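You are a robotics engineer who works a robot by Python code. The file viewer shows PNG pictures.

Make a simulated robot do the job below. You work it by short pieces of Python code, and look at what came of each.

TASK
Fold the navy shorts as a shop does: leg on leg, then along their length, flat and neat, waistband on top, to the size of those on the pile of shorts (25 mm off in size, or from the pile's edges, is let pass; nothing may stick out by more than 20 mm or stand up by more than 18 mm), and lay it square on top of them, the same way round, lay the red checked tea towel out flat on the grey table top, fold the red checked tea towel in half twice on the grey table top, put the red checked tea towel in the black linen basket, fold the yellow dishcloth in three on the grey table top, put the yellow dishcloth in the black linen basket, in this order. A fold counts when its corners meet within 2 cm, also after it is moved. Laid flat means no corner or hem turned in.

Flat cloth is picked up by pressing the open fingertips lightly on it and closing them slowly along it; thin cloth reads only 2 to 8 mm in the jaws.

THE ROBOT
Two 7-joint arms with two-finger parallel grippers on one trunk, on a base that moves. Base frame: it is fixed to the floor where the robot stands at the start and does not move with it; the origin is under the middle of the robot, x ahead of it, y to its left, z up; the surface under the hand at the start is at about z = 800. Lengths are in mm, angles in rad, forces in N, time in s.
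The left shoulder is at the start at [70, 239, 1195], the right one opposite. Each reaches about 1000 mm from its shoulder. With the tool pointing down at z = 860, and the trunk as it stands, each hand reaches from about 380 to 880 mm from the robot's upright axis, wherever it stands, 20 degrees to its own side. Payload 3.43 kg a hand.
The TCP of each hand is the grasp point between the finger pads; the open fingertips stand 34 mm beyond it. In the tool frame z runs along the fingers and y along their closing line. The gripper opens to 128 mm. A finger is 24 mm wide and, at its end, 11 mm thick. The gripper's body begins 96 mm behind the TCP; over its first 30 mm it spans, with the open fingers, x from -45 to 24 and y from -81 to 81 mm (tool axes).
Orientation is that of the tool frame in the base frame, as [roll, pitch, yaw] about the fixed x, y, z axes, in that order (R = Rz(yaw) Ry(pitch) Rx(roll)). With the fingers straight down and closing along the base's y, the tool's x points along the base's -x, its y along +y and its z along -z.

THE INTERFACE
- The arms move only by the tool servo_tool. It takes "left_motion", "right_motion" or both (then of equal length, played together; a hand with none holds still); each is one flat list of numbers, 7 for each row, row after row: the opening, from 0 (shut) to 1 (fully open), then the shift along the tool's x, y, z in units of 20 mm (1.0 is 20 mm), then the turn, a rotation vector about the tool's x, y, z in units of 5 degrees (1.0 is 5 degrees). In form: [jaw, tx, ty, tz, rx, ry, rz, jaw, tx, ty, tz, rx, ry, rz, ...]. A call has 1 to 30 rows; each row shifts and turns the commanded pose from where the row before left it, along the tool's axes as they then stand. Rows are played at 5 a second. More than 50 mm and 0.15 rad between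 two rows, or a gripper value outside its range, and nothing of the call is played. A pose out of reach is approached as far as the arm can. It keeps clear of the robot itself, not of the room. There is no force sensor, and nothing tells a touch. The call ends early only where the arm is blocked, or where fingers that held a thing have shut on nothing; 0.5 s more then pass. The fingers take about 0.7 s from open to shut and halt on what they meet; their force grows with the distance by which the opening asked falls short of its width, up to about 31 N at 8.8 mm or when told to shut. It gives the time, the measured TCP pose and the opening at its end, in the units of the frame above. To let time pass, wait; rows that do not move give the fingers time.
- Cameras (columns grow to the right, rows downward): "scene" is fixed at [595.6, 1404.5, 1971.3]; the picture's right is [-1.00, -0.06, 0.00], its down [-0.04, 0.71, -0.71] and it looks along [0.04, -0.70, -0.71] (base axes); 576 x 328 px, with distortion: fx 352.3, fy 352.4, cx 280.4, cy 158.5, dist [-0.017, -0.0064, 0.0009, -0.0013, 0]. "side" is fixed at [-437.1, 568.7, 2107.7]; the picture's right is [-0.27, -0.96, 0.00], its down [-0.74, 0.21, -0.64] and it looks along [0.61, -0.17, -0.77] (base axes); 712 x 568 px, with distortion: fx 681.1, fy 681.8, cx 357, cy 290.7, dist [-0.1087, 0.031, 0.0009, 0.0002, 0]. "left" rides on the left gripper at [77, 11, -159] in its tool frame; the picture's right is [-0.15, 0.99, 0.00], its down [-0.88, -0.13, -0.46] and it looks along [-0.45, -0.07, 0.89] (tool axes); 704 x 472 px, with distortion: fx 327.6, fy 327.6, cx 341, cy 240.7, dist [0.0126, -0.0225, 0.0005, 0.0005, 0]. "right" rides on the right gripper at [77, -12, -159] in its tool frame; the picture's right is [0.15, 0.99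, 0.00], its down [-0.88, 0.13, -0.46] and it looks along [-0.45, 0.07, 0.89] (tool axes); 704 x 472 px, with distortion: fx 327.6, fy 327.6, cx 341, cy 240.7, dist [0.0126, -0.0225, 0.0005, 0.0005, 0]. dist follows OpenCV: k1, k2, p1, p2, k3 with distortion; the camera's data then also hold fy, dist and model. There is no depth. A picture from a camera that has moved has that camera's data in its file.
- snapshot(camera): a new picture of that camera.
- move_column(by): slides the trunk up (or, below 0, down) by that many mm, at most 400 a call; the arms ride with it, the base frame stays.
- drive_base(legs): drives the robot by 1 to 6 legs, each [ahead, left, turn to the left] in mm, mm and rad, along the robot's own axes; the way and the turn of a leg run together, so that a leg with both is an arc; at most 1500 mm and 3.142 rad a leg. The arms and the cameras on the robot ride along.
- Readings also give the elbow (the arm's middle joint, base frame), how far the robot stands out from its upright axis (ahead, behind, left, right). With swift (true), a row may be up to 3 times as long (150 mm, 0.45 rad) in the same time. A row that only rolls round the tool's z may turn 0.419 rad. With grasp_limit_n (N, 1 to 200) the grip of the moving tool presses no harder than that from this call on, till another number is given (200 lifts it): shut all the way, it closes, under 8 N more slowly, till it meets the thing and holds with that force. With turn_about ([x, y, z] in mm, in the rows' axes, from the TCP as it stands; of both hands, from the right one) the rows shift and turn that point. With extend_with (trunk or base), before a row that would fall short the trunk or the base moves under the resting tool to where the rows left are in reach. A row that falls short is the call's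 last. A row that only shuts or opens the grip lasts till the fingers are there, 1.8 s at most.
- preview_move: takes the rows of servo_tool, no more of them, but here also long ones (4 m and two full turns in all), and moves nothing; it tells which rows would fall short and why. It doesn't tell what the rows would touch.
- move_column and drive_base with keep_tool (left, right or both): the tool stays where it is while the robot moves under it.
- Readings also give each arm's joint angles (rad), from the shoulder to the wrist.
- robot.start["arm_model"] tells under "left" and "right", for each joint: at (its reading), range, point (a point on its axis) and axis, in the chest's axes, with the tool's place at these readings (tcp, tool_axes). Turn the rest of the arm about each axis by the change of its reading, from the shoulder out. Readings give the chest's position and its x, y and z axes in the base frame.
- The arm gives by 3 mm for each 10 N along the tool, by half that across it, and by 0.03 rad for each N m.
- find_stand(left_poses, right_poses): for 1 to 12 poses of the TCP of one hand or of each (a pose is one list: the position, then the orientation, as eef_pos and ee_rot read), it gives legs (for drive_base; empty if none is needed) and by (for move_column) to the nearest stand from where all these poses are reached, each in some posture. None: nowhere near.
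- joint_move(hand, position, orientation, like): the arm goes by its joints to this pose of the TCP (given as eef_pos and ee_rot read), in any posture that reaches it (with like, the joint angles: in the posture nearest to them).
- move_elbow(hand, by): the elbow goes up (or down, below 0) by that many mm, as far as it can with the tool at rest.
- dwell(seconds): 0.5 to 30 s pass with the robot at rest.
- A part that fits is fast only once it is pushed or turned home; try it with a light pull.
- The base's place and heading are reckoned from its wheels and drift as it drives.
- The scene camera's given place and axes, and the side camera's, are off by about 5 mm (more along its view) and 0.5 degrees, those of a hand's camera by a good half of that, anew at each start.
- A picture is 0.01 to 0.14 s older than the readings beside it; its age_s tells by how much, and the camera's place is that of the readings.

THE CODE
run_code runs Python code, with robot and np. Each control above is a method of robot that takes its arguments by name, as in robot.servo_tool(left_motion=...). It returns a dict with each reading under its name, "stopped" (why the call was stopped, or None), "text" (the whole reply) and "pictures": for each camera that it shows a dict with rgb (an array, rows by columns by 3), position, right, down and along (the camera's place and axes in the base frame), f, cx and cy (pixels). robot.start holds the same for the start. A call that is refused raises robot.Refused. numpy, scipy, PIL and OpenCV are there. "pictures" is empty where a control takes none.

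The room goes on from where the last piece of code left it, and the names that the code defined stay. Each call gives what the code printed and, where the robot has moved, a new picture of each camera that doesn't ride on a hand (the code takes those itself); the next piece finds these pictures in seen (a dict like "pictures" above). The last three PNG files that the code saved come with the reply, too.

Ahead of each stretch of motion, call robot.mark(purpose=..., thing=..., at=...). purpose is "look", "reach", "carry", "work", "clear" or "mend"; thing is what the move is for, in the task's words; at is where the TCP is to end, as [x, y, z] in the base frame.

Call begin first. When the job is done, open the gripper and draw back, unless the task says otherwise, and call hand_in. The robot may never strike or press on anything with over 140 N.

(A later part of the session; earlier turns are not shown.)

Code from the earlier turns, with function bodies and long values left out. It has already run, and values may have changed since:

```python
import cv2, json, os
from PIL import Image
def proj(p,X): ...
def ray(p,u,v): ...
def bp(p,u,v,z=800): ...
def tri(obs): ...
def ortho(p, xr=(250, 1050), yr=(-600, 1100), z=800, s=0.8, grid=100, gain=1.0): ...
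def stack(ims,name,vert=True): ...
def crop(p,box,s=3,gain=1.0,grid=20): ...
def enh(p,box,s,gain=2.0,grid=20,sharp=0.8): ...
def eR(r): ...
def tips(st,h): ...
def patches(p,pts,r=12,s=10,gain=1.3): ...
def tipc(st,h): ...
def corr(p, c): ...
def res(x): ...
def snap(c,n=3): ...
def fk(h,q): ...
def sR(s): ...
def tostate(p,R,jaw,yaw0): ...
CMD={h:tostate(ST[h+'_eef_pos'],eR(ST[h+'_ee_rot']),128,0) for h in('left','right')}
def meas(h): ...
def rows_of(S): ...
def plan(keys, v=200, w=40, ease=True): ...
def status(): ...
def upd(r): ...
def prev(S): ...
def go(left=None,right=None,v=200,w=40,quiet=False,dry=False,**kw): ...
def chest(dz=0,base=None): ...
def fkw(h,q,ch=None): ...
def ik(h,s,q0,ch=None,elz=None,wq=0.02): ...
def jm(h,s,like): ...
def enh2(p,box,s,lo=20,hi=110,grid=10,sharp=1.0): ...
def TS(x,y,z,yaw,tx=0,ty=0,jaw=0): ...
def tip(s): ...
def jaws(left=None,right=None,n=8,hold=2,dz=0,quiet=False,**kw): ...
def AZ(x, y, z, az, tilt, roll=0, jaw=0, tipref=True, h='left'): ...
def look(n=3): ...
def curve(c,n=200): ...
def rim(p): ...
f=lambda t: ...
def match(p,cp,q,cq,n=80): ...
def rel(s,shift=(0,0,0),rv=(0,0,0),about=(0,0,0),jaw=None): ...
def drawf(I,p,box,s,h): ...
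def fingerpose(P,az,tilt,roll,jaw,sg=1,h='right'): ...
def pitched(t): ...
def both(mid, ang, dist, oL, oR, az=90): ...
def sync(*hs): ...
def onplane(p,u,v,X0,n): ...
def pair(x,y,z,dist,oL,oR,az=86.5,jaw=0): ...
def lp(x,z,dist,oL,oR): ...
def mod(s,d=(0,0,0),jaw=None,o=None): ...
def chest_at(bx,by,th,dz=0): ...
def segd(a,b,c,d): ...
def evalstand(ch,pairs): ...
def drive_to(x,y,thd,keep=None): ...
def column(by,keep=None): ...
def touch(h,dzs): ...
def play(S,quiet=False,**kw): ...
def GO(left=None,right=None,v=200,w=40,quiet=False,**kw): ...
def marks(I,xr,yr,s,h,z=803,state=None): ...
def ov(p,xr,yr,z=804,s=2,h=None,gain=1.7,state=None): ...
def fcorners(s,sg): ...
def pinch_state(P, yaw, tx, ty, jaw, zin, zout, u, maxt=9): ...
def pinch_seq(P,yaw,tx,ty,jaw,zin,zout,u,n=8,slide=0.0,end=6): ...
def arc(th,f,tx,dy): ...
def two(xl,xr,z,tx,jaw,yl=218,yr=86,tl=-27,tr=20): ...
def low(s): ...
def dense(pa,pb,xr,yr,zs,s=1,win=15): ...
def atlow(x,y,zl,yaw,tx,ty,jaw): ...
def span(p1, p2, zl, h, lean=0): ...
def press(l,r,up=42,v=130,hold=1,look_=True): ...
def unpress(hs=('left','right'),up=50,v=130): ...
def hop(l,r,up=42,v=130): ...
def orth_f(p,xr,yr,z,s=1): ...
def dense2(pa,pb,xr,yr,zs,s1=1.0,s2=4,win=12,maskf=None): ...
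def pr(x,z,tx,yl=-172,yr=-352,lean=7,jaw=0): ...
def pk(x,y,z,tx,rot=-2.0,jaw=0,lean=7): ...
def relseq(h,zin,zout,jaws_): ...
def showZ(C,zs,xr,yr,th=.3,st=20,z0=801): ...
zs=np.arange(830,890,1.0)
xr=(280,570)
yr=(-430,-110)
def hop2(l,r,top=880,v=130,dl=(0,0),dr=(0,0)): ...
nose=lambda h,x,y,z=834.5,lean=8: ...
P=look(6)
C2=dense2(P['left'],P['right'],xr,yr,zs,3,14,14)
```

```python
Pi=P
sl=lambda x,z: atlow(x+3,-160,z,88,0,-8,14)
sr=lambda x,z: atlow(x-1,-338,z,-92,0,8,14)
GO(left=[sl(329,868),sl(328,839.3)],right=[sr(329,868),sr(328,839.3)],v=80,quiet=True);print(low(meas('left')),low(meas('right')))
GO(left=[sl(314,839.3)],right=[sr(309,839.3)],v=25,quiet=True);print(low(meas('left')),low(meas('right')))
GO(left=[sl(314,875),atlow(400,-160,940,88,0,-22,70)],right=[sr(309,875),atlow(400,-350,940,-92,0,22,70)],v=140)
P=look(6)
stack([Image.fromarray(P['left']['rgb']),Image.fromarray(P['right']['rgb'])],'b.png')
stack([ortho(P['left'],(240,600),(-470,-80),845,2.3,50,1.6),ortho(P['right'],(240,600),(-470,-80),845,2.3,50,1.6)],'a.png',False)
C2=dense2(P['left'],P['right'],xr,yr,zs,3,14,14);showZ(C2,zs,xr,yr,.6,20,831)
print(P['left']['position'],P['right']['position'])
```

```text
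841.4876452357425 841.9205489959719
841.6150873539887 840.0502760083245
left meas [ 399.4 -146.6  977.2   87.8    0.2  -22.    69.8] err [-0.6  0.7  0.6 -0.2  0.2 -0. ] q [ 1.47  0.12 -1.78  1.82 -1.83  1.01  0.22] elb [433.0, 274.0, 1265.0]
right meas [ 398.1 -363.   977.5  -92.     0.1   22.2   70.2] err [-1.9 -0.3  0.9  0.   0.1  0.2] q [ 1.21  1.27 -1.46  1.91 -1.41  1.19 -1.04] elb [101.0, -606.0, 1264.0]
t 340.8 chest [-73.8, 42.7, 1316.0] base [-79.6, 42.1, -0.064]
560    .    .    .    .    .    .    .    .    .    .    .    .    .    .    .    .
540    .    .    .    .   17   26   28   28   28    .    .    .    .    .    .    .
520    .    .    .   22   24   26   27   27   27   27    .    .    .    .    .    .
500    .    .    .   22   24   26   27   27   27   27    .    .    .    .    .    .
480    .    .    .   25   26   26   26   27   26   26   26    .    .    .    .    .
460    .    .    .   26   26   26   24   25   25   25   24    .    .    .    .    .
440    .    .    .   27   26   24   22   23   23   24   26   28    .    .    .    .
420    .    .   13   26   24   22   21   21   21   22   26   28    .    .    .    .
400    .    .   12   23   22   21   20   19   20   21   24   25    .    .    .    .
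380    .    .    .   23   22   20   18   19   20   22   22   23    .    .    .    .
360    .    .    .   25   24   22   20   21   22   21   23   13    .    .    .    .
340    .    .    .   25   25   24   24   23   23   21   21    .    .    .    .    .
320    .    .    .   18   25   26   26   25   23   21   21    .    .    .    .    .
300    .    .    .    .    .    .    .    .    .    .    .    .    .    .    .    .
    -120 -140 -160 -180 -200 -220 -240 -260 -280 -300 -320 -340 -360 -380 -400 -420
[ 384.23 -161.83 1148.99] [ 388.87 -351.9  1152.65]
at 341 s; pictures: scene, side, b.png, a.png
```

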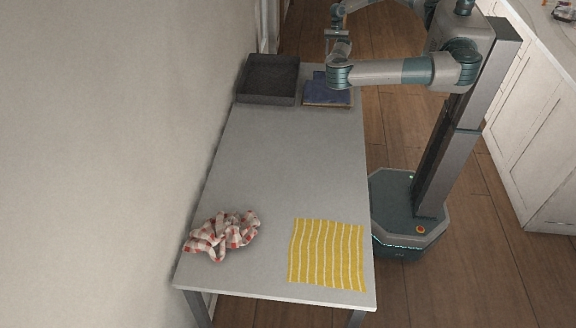

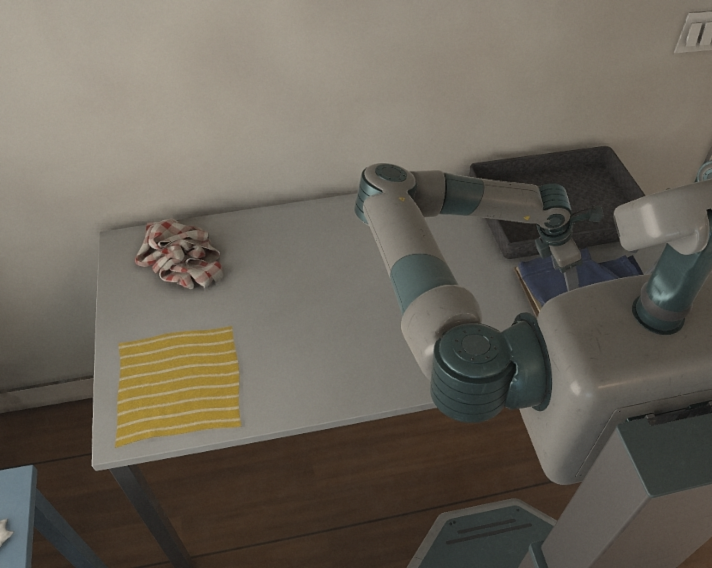

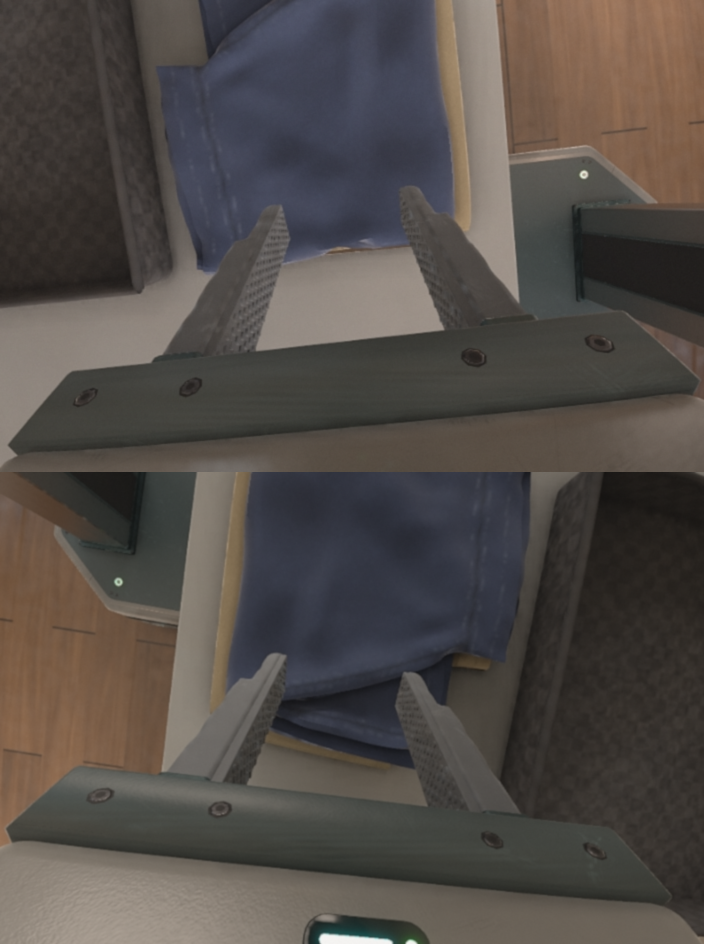

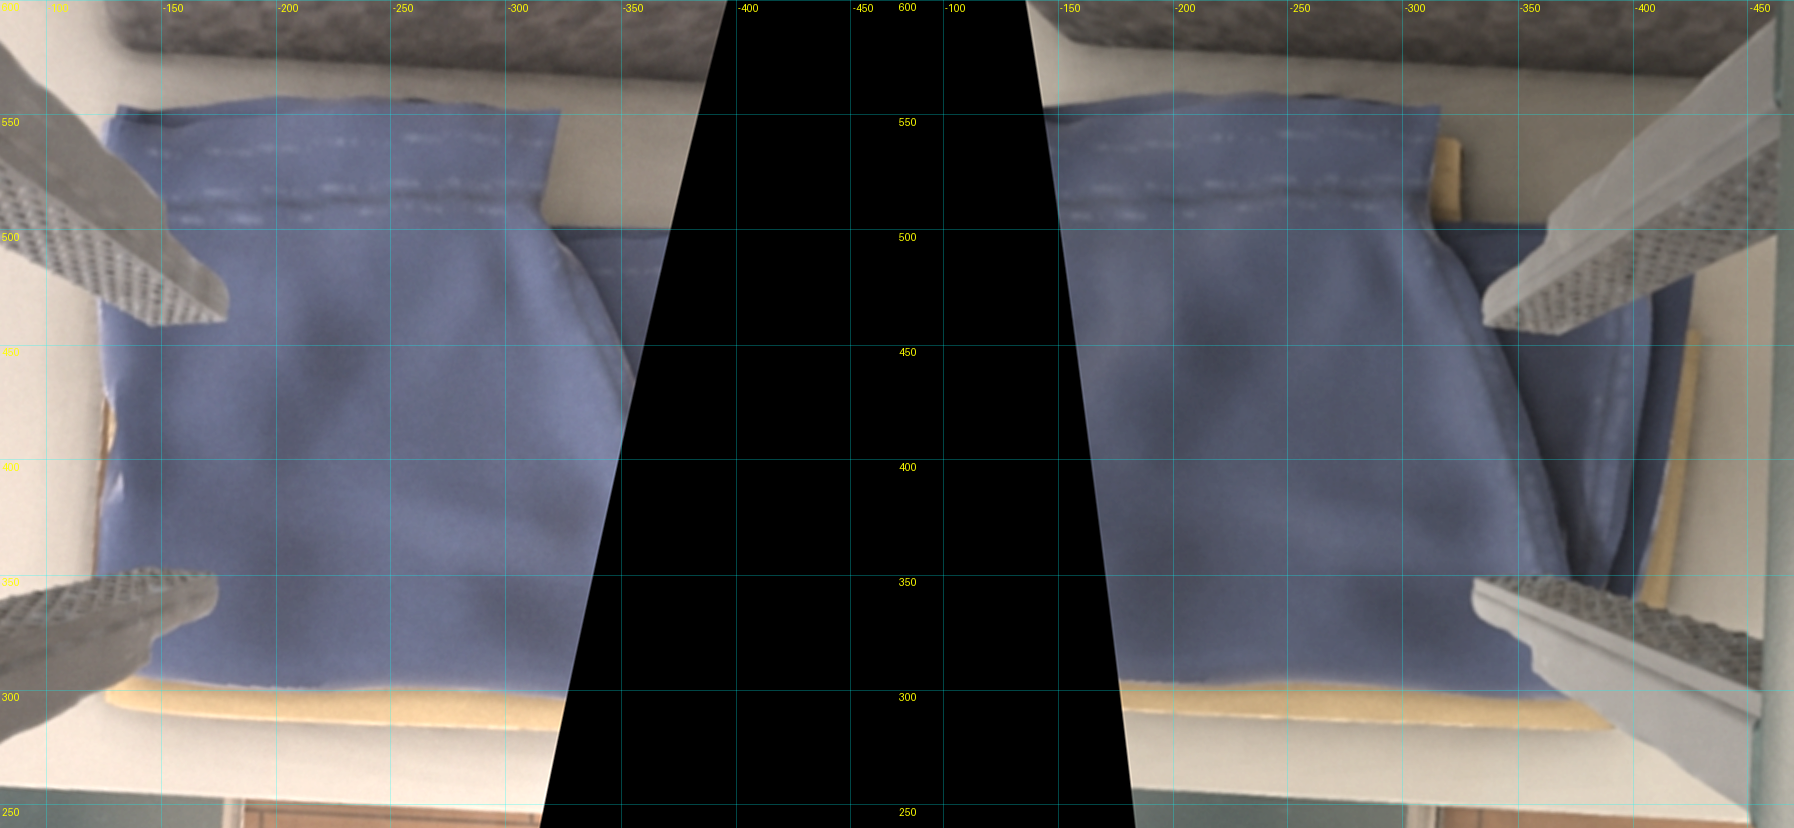

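```python
Pj=P
def ncc_plane(pa,pb,xr,yr,zs,s=1,s1=1,s2=6):
    out=[]
    for z in zs:
        A=orth_f(pa,xr,yr,z,s).sum(2);B=orth_f(pb,xr,yr,z,s).sum(2);m=cv2.erode(((A>0)&(B>0)).astype(np.uint8),np.ones((15,15)))>0
        f=lambda A:(cv2.GaussianBlur(A,(0,0),s1)-cv2.GaussianBlur(A,(0,0),s2))
        a,b=f(A),f(B);best=max((np.sum((a*np.roll(b,k,0))[m])/np.sqrt(np.sum(a[m]**2)*np.sum(b[m]**2)+1e-9),k) for k in range(-5,6))
        out.append(best)
    i=int(np.argmax([o[0] for o in out]));return zs[i],out[i]
print('basket floor',ncc_plane(P['left'],P['right'],(700,860),(-330,-200),np.arange(780,830,1.0),1,1,5))
print('floor',ncc_plane(P['left'],P['right'],(-500,-200),(-450,-200),np.arange(-120,120,6.0),0.33,1,5))
stack([ortho(P['left'],(-600,0),(-600,100),0,1,100,1.6),ortho(P['right'],(-600,0),(-600,100),0,1,100,1.6)],'a.png',False)
print('table grain',ncc_plane(P['left'],P['right'],(252,275),(-330,-200),np.arange(780,830,1.0),1.5,1,5))
```

```text
basket floor (np.float64(806.0), (np.float32(0.94480556), 3))
floor (np.float64(-30.0), (np.float32(0.23994386), 2))
table grain (np.float64(784.0), (np.float32(0.86703604), 1))
at 341 s; pictures: a.png
```

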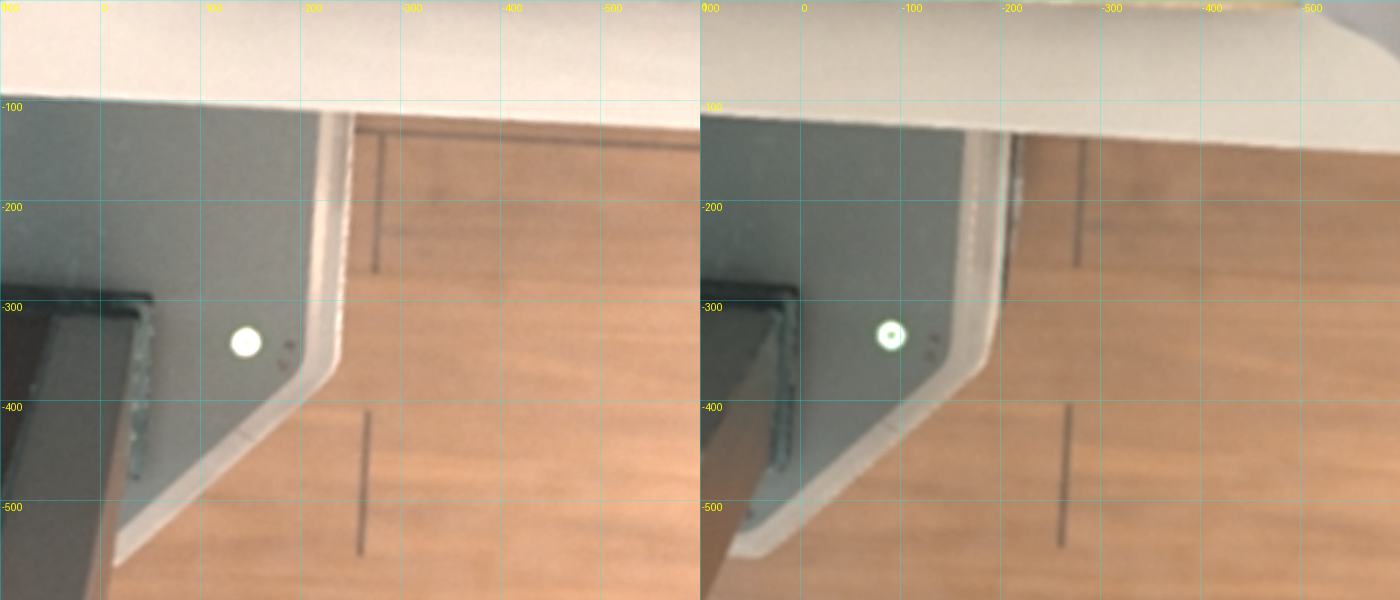

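```python
press(span((440,-178),(495,-205),836,'left',16),span((425,-346),(490,-314),836,'right',12),up=38)
hop2(span((520,-238),(545,-240),835,'left',24),span((390,-356),(457,-333),836,'right',20),top=880)
hop2(sl(322,838.8),sr(316,838.8),top=880)
GO(left=[sl(309,838.8)],right=[sr(303,838.8)],v=25,quiet=True);print(low(meas('left')),low(meas('right')))
robot.mark(purpose="clear",thing="navy shorts",at=[420,-150,990])
GO(left=[sl(309,875),atlow(420,-150,950,88,0,-24,128)],right=[sr(303,875),atlow(420,-370,950,-92,0,24,128)],v=150)
P=look(6)
stack([Image.fromarray(P['left']['rgb']),Image.fromarray(P['right']['rgb'])],'b.png')
stack([ortho(P['left'],(240,600),(-470,-80),845,2.3,50,1.6),ortho(P['right'],(240,600),(-470,-80),845,2.3,50,1.6)],'a.png',False)
C2=dense2(P['left'],P['right'],xr,yr,zs,3,14,14);showZ(C2,zs,xr,yr,.6,20,832)
print(P['left']['position'],P['right']['position'])
```

```text
pressed {'left': np.float64(840.6), 'right': np.float64(838.6)}
pressed {'left': 838.8, 'right': 838.1}
pressed {'left': 841.1, 'right': 841.1}
840.3549296078183 839.7889848673883
left meas [ 419.6 -136.7  986.8   88.     0.4  -23.8  127.8] err [-0.4 -0.5 -0.2 -0.   0.4  0.2] q [ 1.5   0.16 -1.78  1.81 -1.79  0.96  0.16] elb [434.0, 291.0, 1277.0]
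right meas [ 418.3 -384.2  987.9  -91.9    0.1   24.   127.8] err [-1.7 -0.4  0.9  0.1  0.1  0. ] q [ 1.25  1.26 -1.46  1.8  -1.32  1.22 -1.15] elb [106.0, -604.0, 1268.0]
t 351.5 chest [-73.7, 42.6, 1315.8] base [-79.6, 42.1, -0.064]
560    .    .    .    .    .    .    .    .    .    .    .    .    .    .    .    .
540    .    .    .    .   29   22   17   25   22    .    .    .    .    .    .    .
520    .    .    .   18   22   22   23   24   24   25    .    .    .    .    .    .
500    .    .    .   20   22   25   24   24   24   25    .    .    .    .    .    .
480    .    .    .   20   24   26   26   24   24   24   24   13   10    .    .    .
460    .    .    .   24   25   25   23   23   24   23   23   17    .    .    .    .
440    .    .    .   23   25   24   21   21   22   22   23   23    .    .    .    .
420    .    .    .   24   24   23   20   19   20   20   23   24    .    .    .    .
400    .    .    .   22   21   20   19   18   18   19   21   24    .    .    .    .
380    .    .    .   21   20   19   17   18   19   20   20   21    .    .    .    .
360    .    .    .   21   20   18   17   19   21   19   21    .    .    .    .    .
340    .    .    .   16   23   22   22   22   23   21   21    2    .    .    .    .
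320    .    .    .    8   25   25   25   25   23   21    6    .    .    .    .    .
300    .    .    .    .    .   -2   -2    0    1    .    .    .    .    .    .    .
    -120 -140 -160 -180 -200 -220 -240 -260 -280 -300 -320 -340 -360 -380 -400 -420
[ 404.14 -146.26 1158.98] [ 409.27 -378.79 1163.33]
at 352 s; pictures: scene, side, b.png, a.png
```

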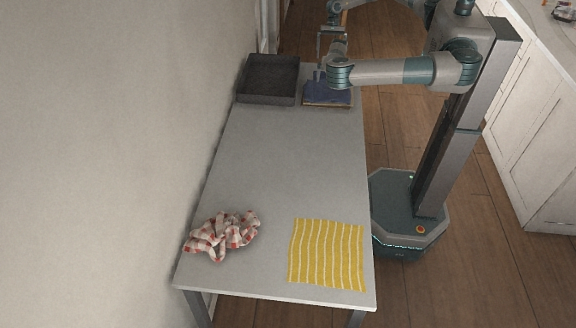

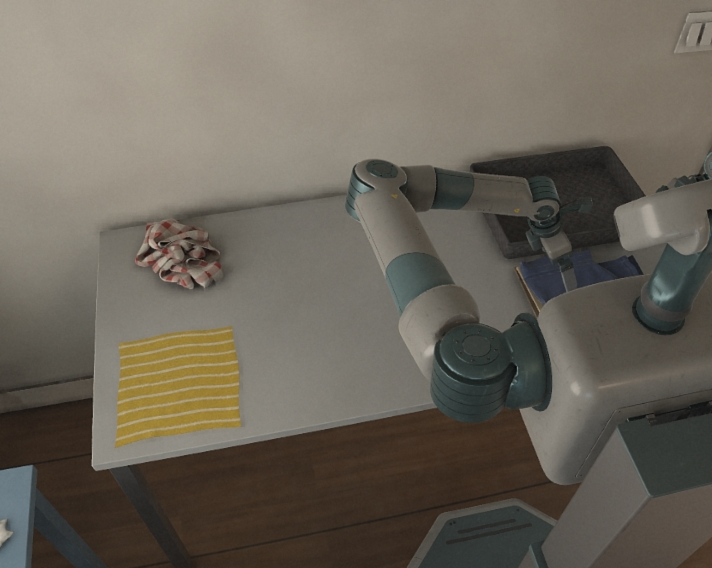

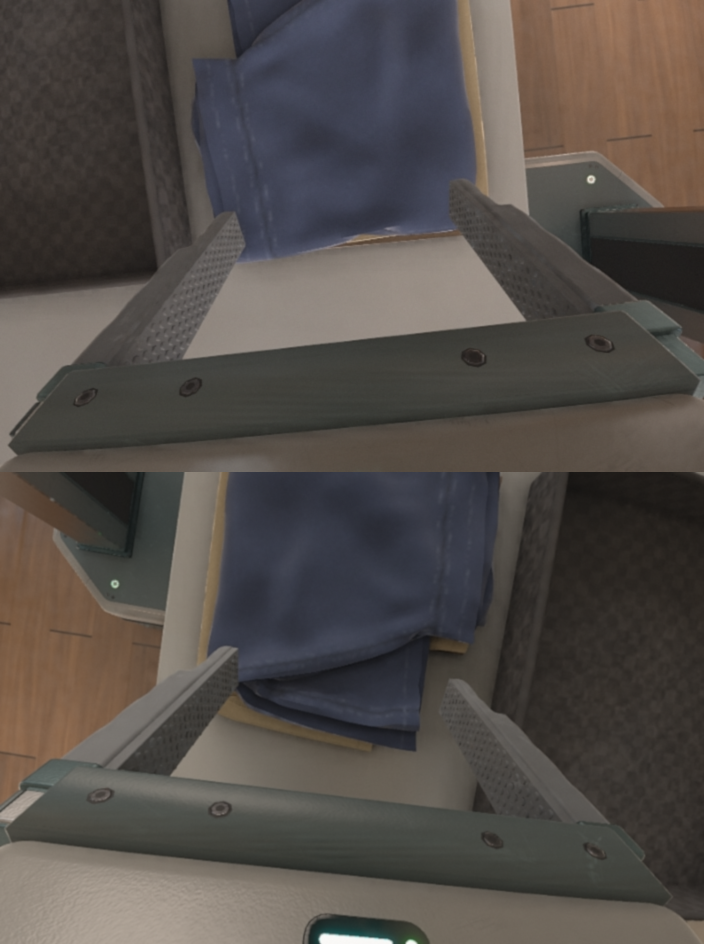

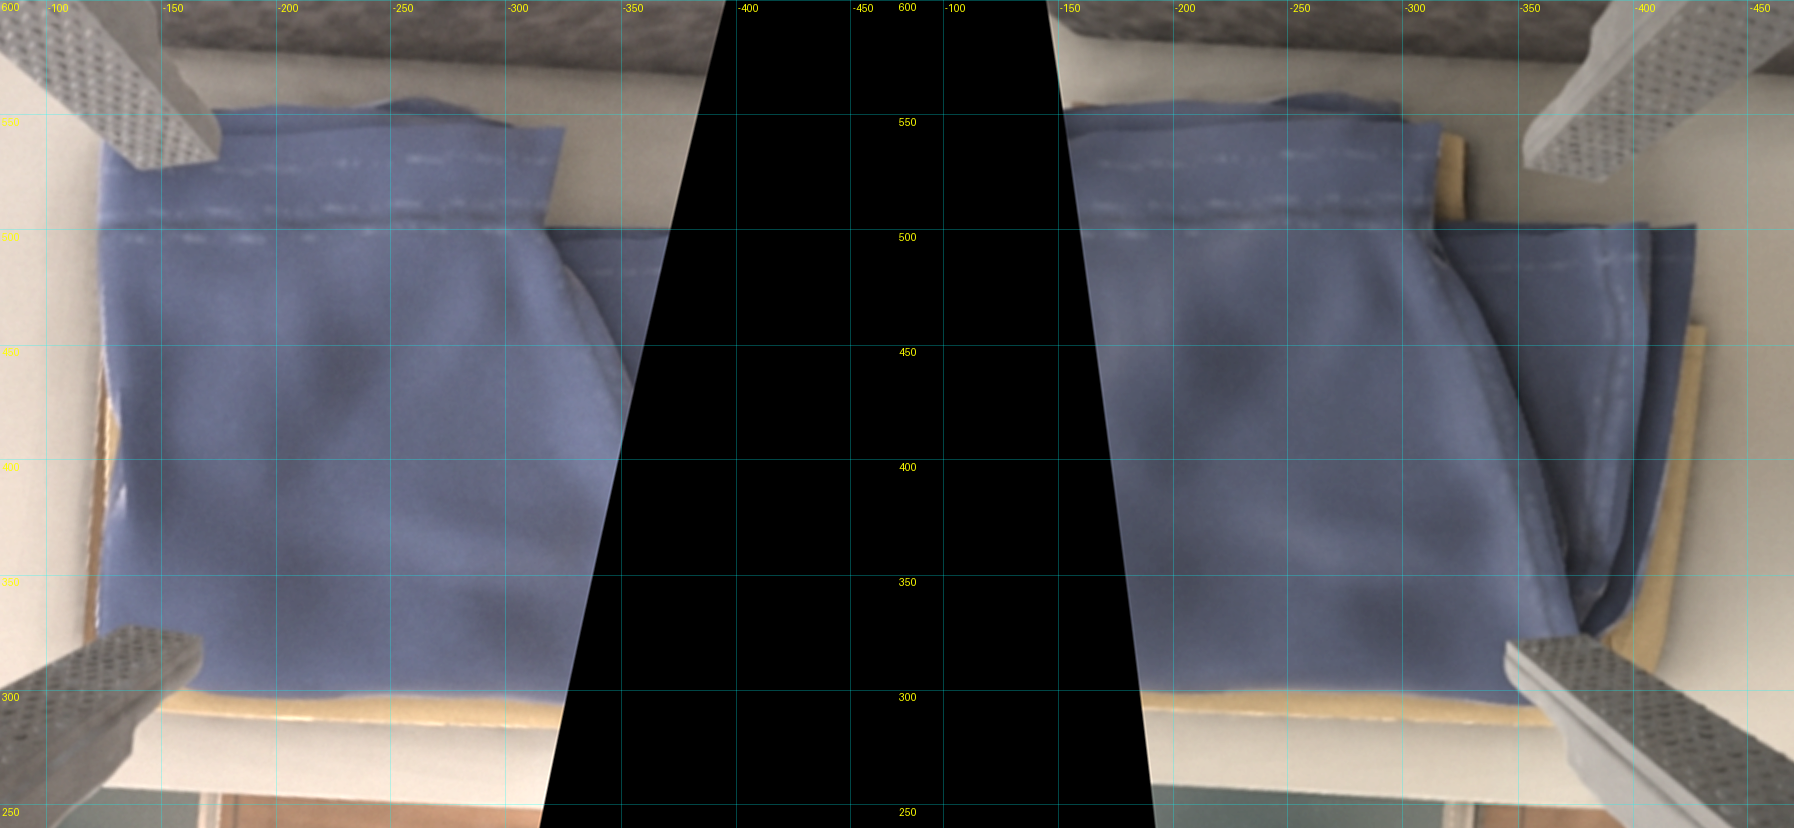

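```python
Pk=P
sc,sd=snap('scene',10),snap('side',10)
stack([enh(sd,(125,205,235,300),9,1.5,10),enh(sc,(175,200,270,272),10.4,1.3,10)],'a.png')
ortho(sd,(250,1050),(-200,1000),802,1.2,100,1.4).save('b.png')
```

```text
at 352 s; pictures: a.png, b.png
```

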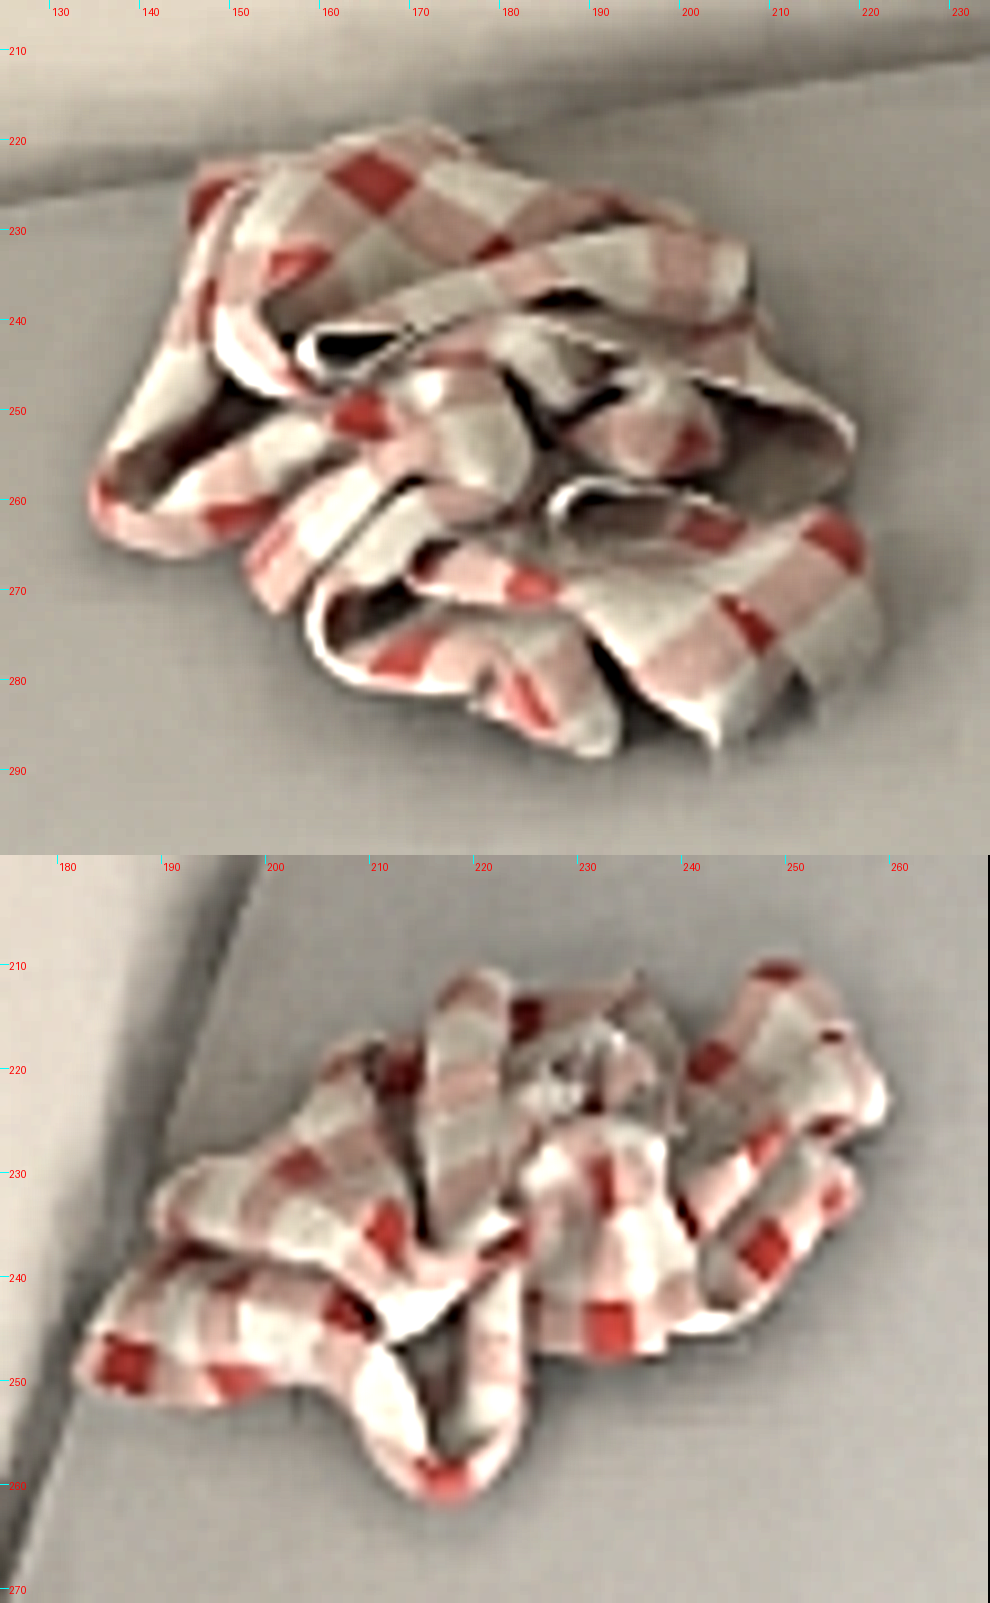

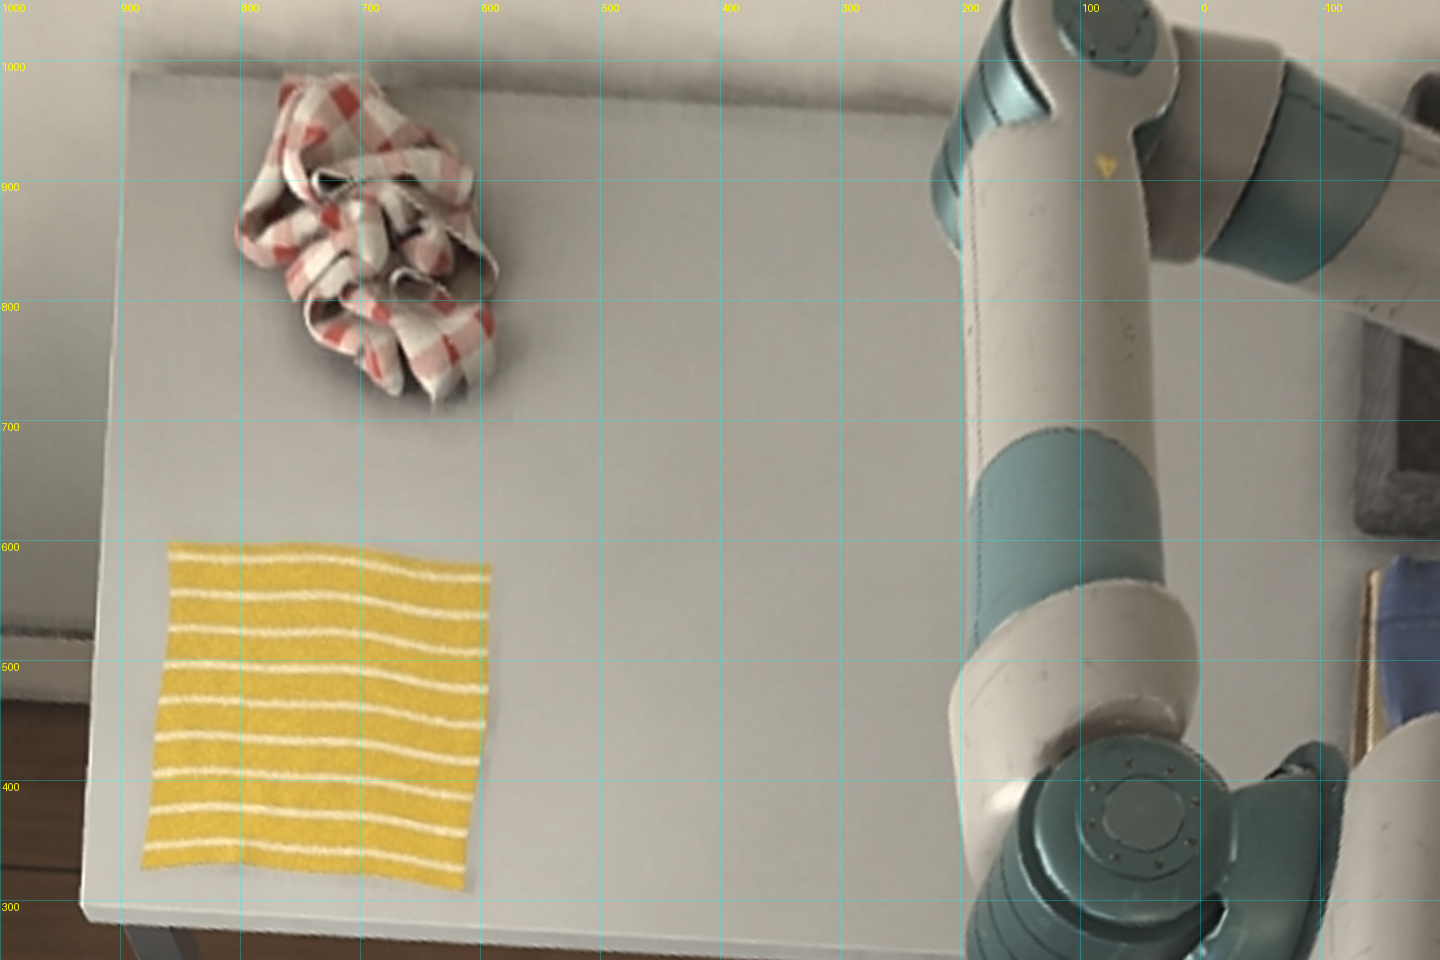

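```python
robot.mark(purpose="reach",thing="red checked tea towel",at=[800,670,1000])
drive_to(60,270,-3.6)
sync('left','right');status()
Lk=[TS(640,330,1010,70,5,-15,100),TS(740,580,1010,30,8,-4,90),TS(835,690,990,10,8,0,80)]
Rk=[TS(560,-80,1000,-92,0,15,100),TS(560,0,1030,-90,0,10,80),TS(560,40,1040,-90,0,8,60)]
GO(left=Lk,right=Rk,v=300,w=70)
P=look(6)
Image.fromarray(P['left']['rgb']).resize((1408,944),Image.LANCZOS).save('a.png')
```

```text
left meas [561.3  92.2 986.8  87.9   0.3 -23.8 127.8] err [0. 0. 0. 0. 0. 0.] q [ 1.49  0.16 -1.78  1.81 -1.79  0.96  0.16] elb [577.0, 521.0, 1276.0]
right meas [ 560.4 -155.3  987.5  -92.1    0.1   24.   127.8] err [0. 0. 0. 0. 0. 0.] q [ 1.25  1.26 -1.46  1.8  -1.33  1.22 -1.15] elb [248.0, -375.0, 1268.0]
t 354.2 chest [68.7, 272.1, 1315.8] base [66.1, 274.3, -0.069]
left meas [561.3  92.2 986.8  87.9   0.3 -23.8 127.8] err [0. 0. 0. 0. 0. 0.] q [ 1.49  0.16 -1.78  1.81 -1.79  0.96  0.16] elb [577.0, 521.0, 1276.0]
right meas [ 560.4 -155.3  987.5  -92.1    0.1   24.   127.8] err [0. 0. 0. 0. 0. 0.] q [ 1.25  1.26 -1.46  1.8  -1.33  1.22 -1.15] elb [248.0, -375.0, 1268.0]
t 354.2 chest [68.7, 272.1, 1315.8] base [66.1, 274.3, -0.069]
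left meas [ 830.7  690.4 1022.2   10.1    7.8   -0.2   79.9] err [ 0.4  0.4 -1.5  0.1 -0.2 -0.2] q [ 1.65  0.84 -1.89  1.19 -1.48  1.22 -2.56] elb [477.0, 787.0, 1330.0]
right meas [ 560.3   35.8 1074.1  -90.1    0.     8.    59.8] err [ 0.3  0.5  0.4 -0.1  0.   0. ] q [ 1.48  0.88 -1.47  2.12 -1.56  1.5  -0.39] elb [396.0, -295.0, 1292.0]
t 358.7 chest [69.7, 275.7, 1316.8] base [66.1, 274.3, -0.069]
at 359 s; pictures: scene, side, a.png
```

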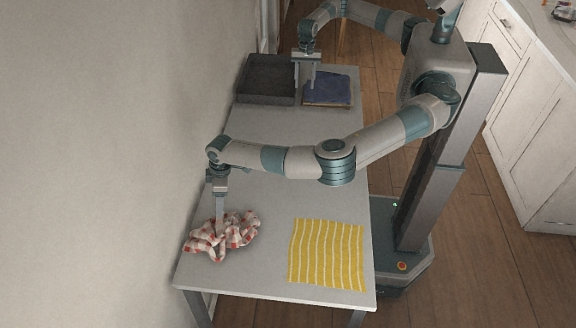

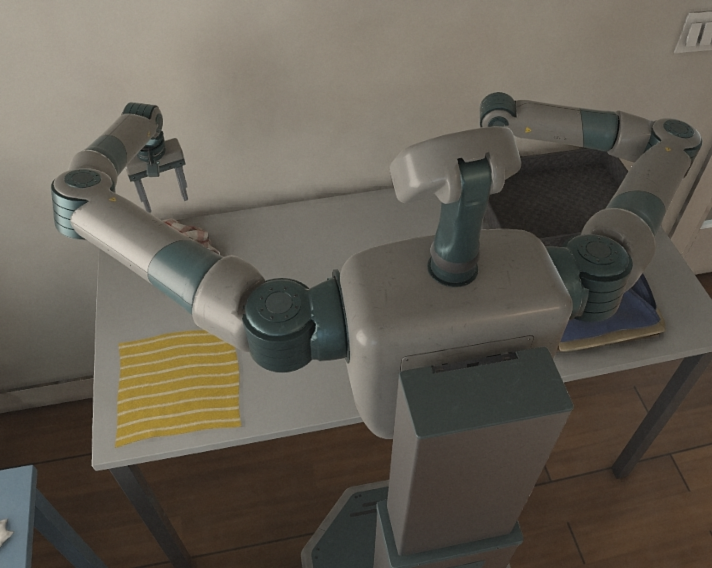

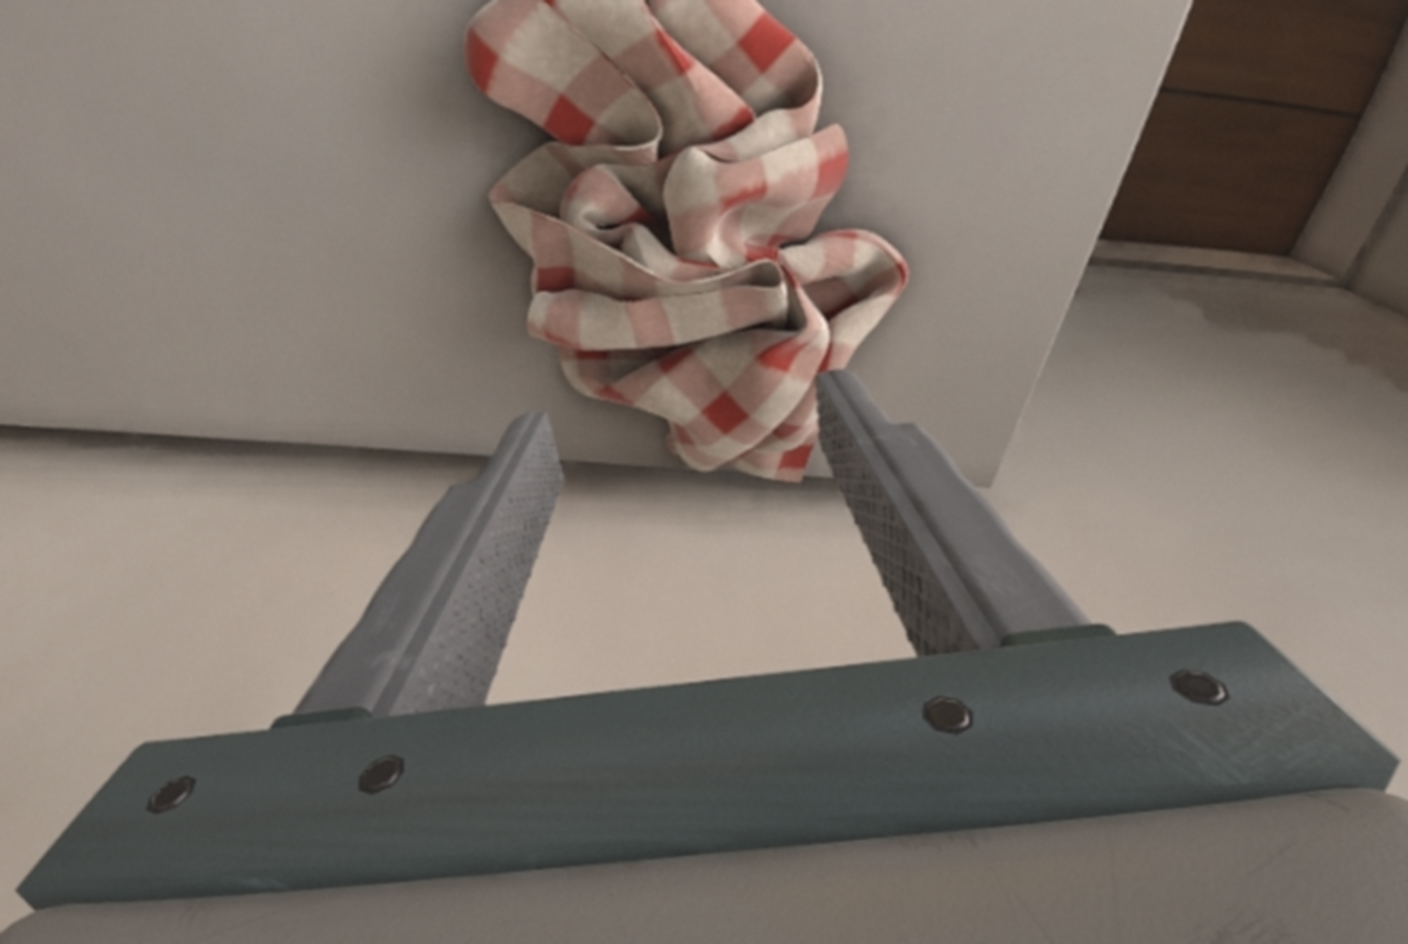

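```python
T0=P
enh2(P['left'],(220,0,470,250),6,30,200,10,0.8).save('a.png')
stack([ortho(P['left'],(700,1010),(560,830),830,3,50,1.4),ortho(sd,(700,1010),(560,830),830,3,50,1.4)],'b.png',False)
print(P['left']['position'])
```

```text
[ 731.47  687.36 1164.04]
at 359 s; pictures: a.png, b.png
```

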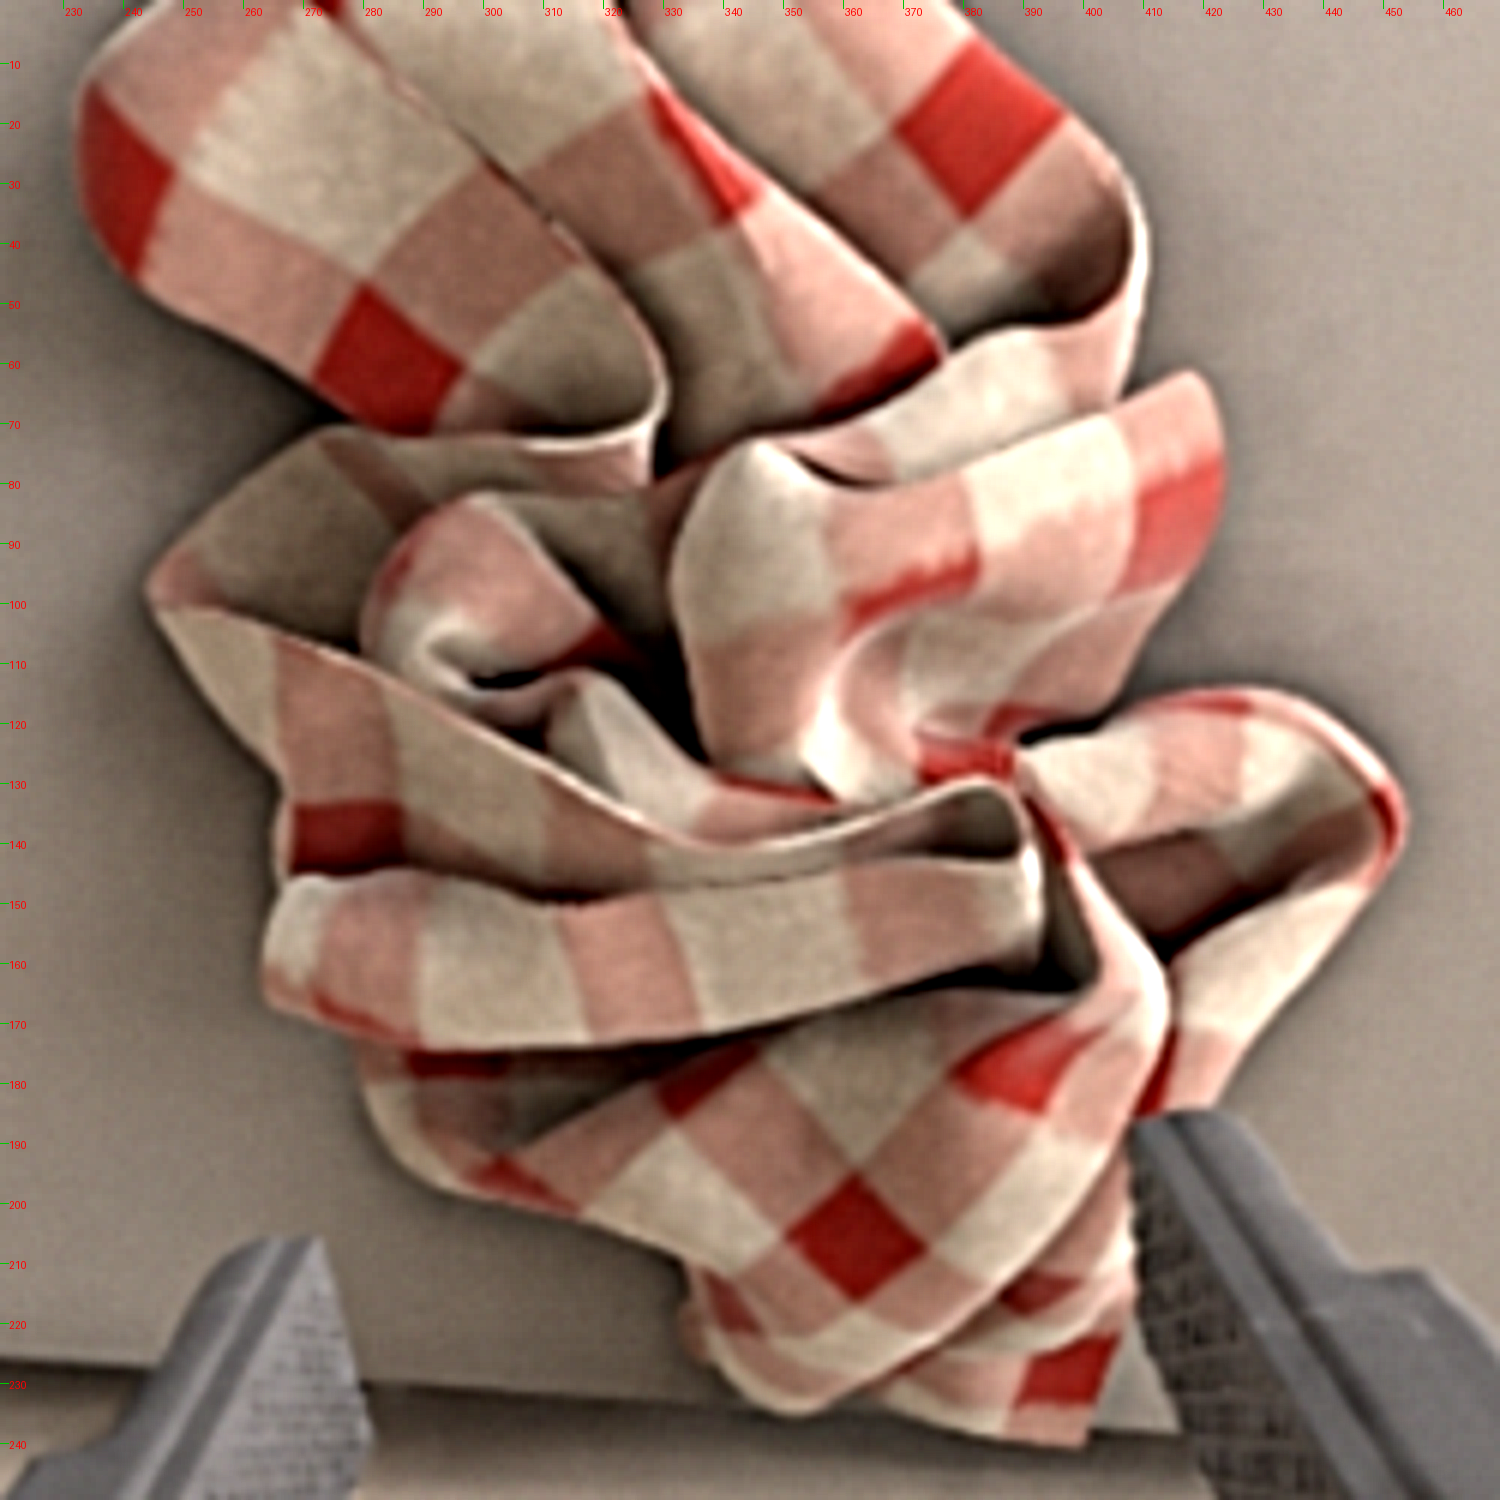

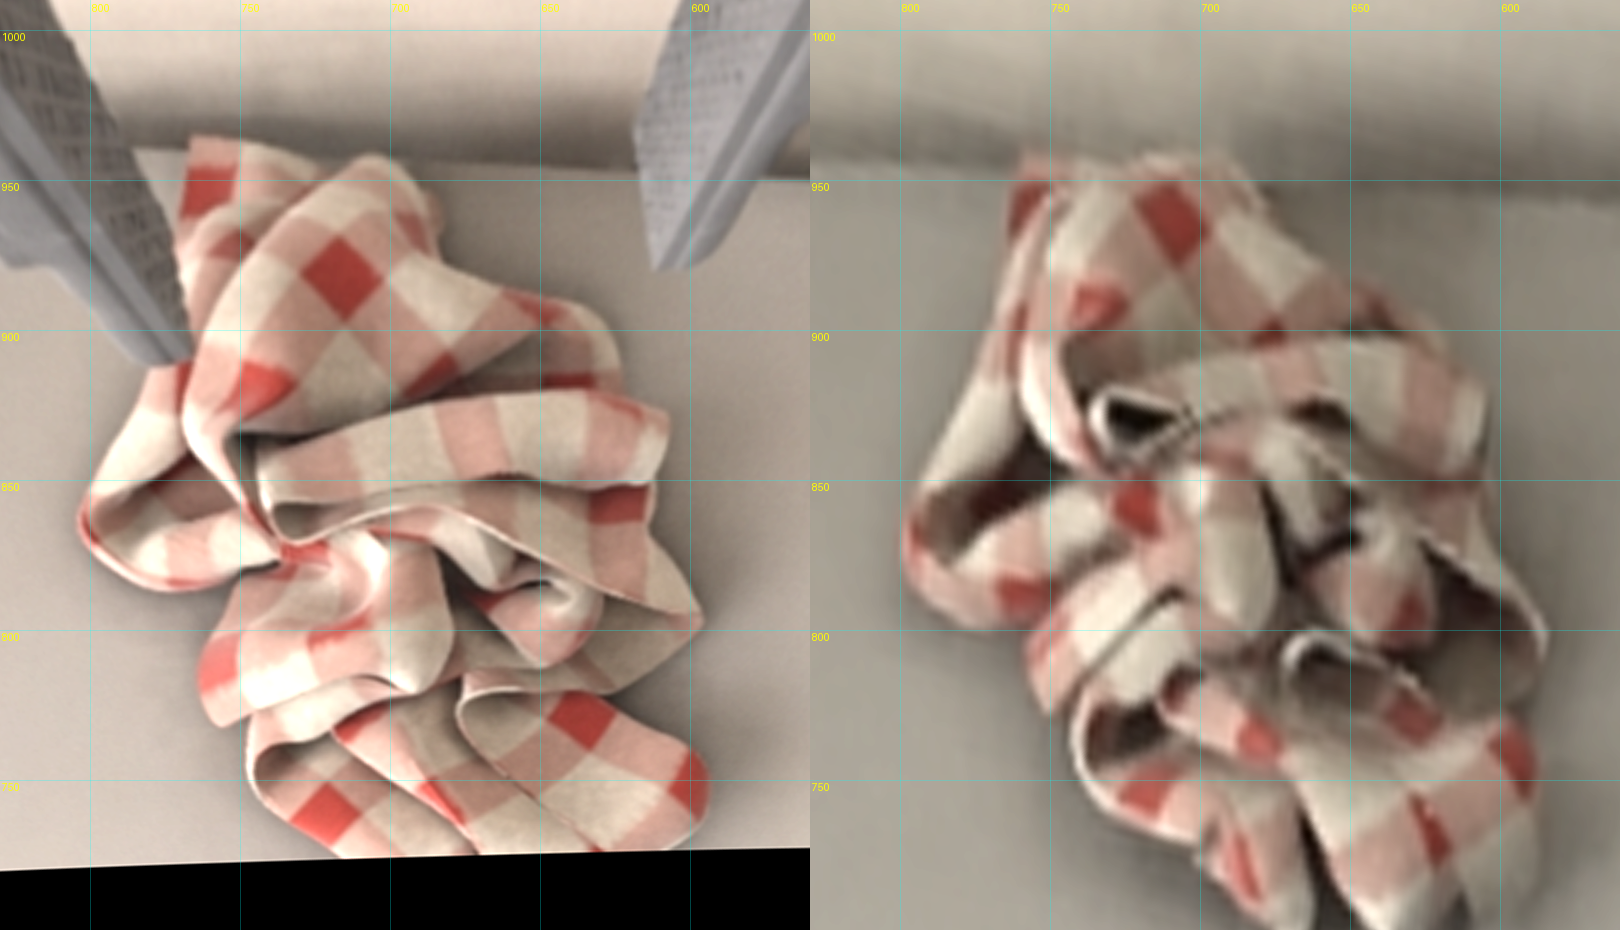

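```python
GO(left=[TS(735,640,925,15,8,0,60)],v=200)
P=look(6);T1=P
enh2(P['left'],(210,40,500,330),5,30,200,10,0.8).save('a.png')
stack([ortho(P['left'],(640,900),(540,780),820,3.5,50,1.4),ortho(sd,(640,900),(540,780),820,3.5,50,1.4)],'b.png',False)
print(P['left']['position'])
```

```text
left meas [729.7 640.1 957.4  15.    8.1  -0.4  59. ] err [-0.6  0.1 -1.3  0.   0.1 -0.4] q [ 1.62  0.97 -1.99  1.65 -1.67  1.09 -2.1 ] elb [438.0, 828.0, 1316.0]
right meas [ 560.3   36.1 1074.1  -90.     0.1    8.    59.8] err [0.3 0.8 0.4 0.  0.1 0. ] q [ 1.48  0.88 -1.46  2.12 -1.56  1.5  -0.39] elb [396.0, -295.0, 1291.0]
t 360.7 chest [69.3, 275.8, 1314.6] base [66.1, 274.3, -0.069]
[ 630.02  630.95 1098.74]
at 361 s; pictures: scene, side, a.png, b.png
```

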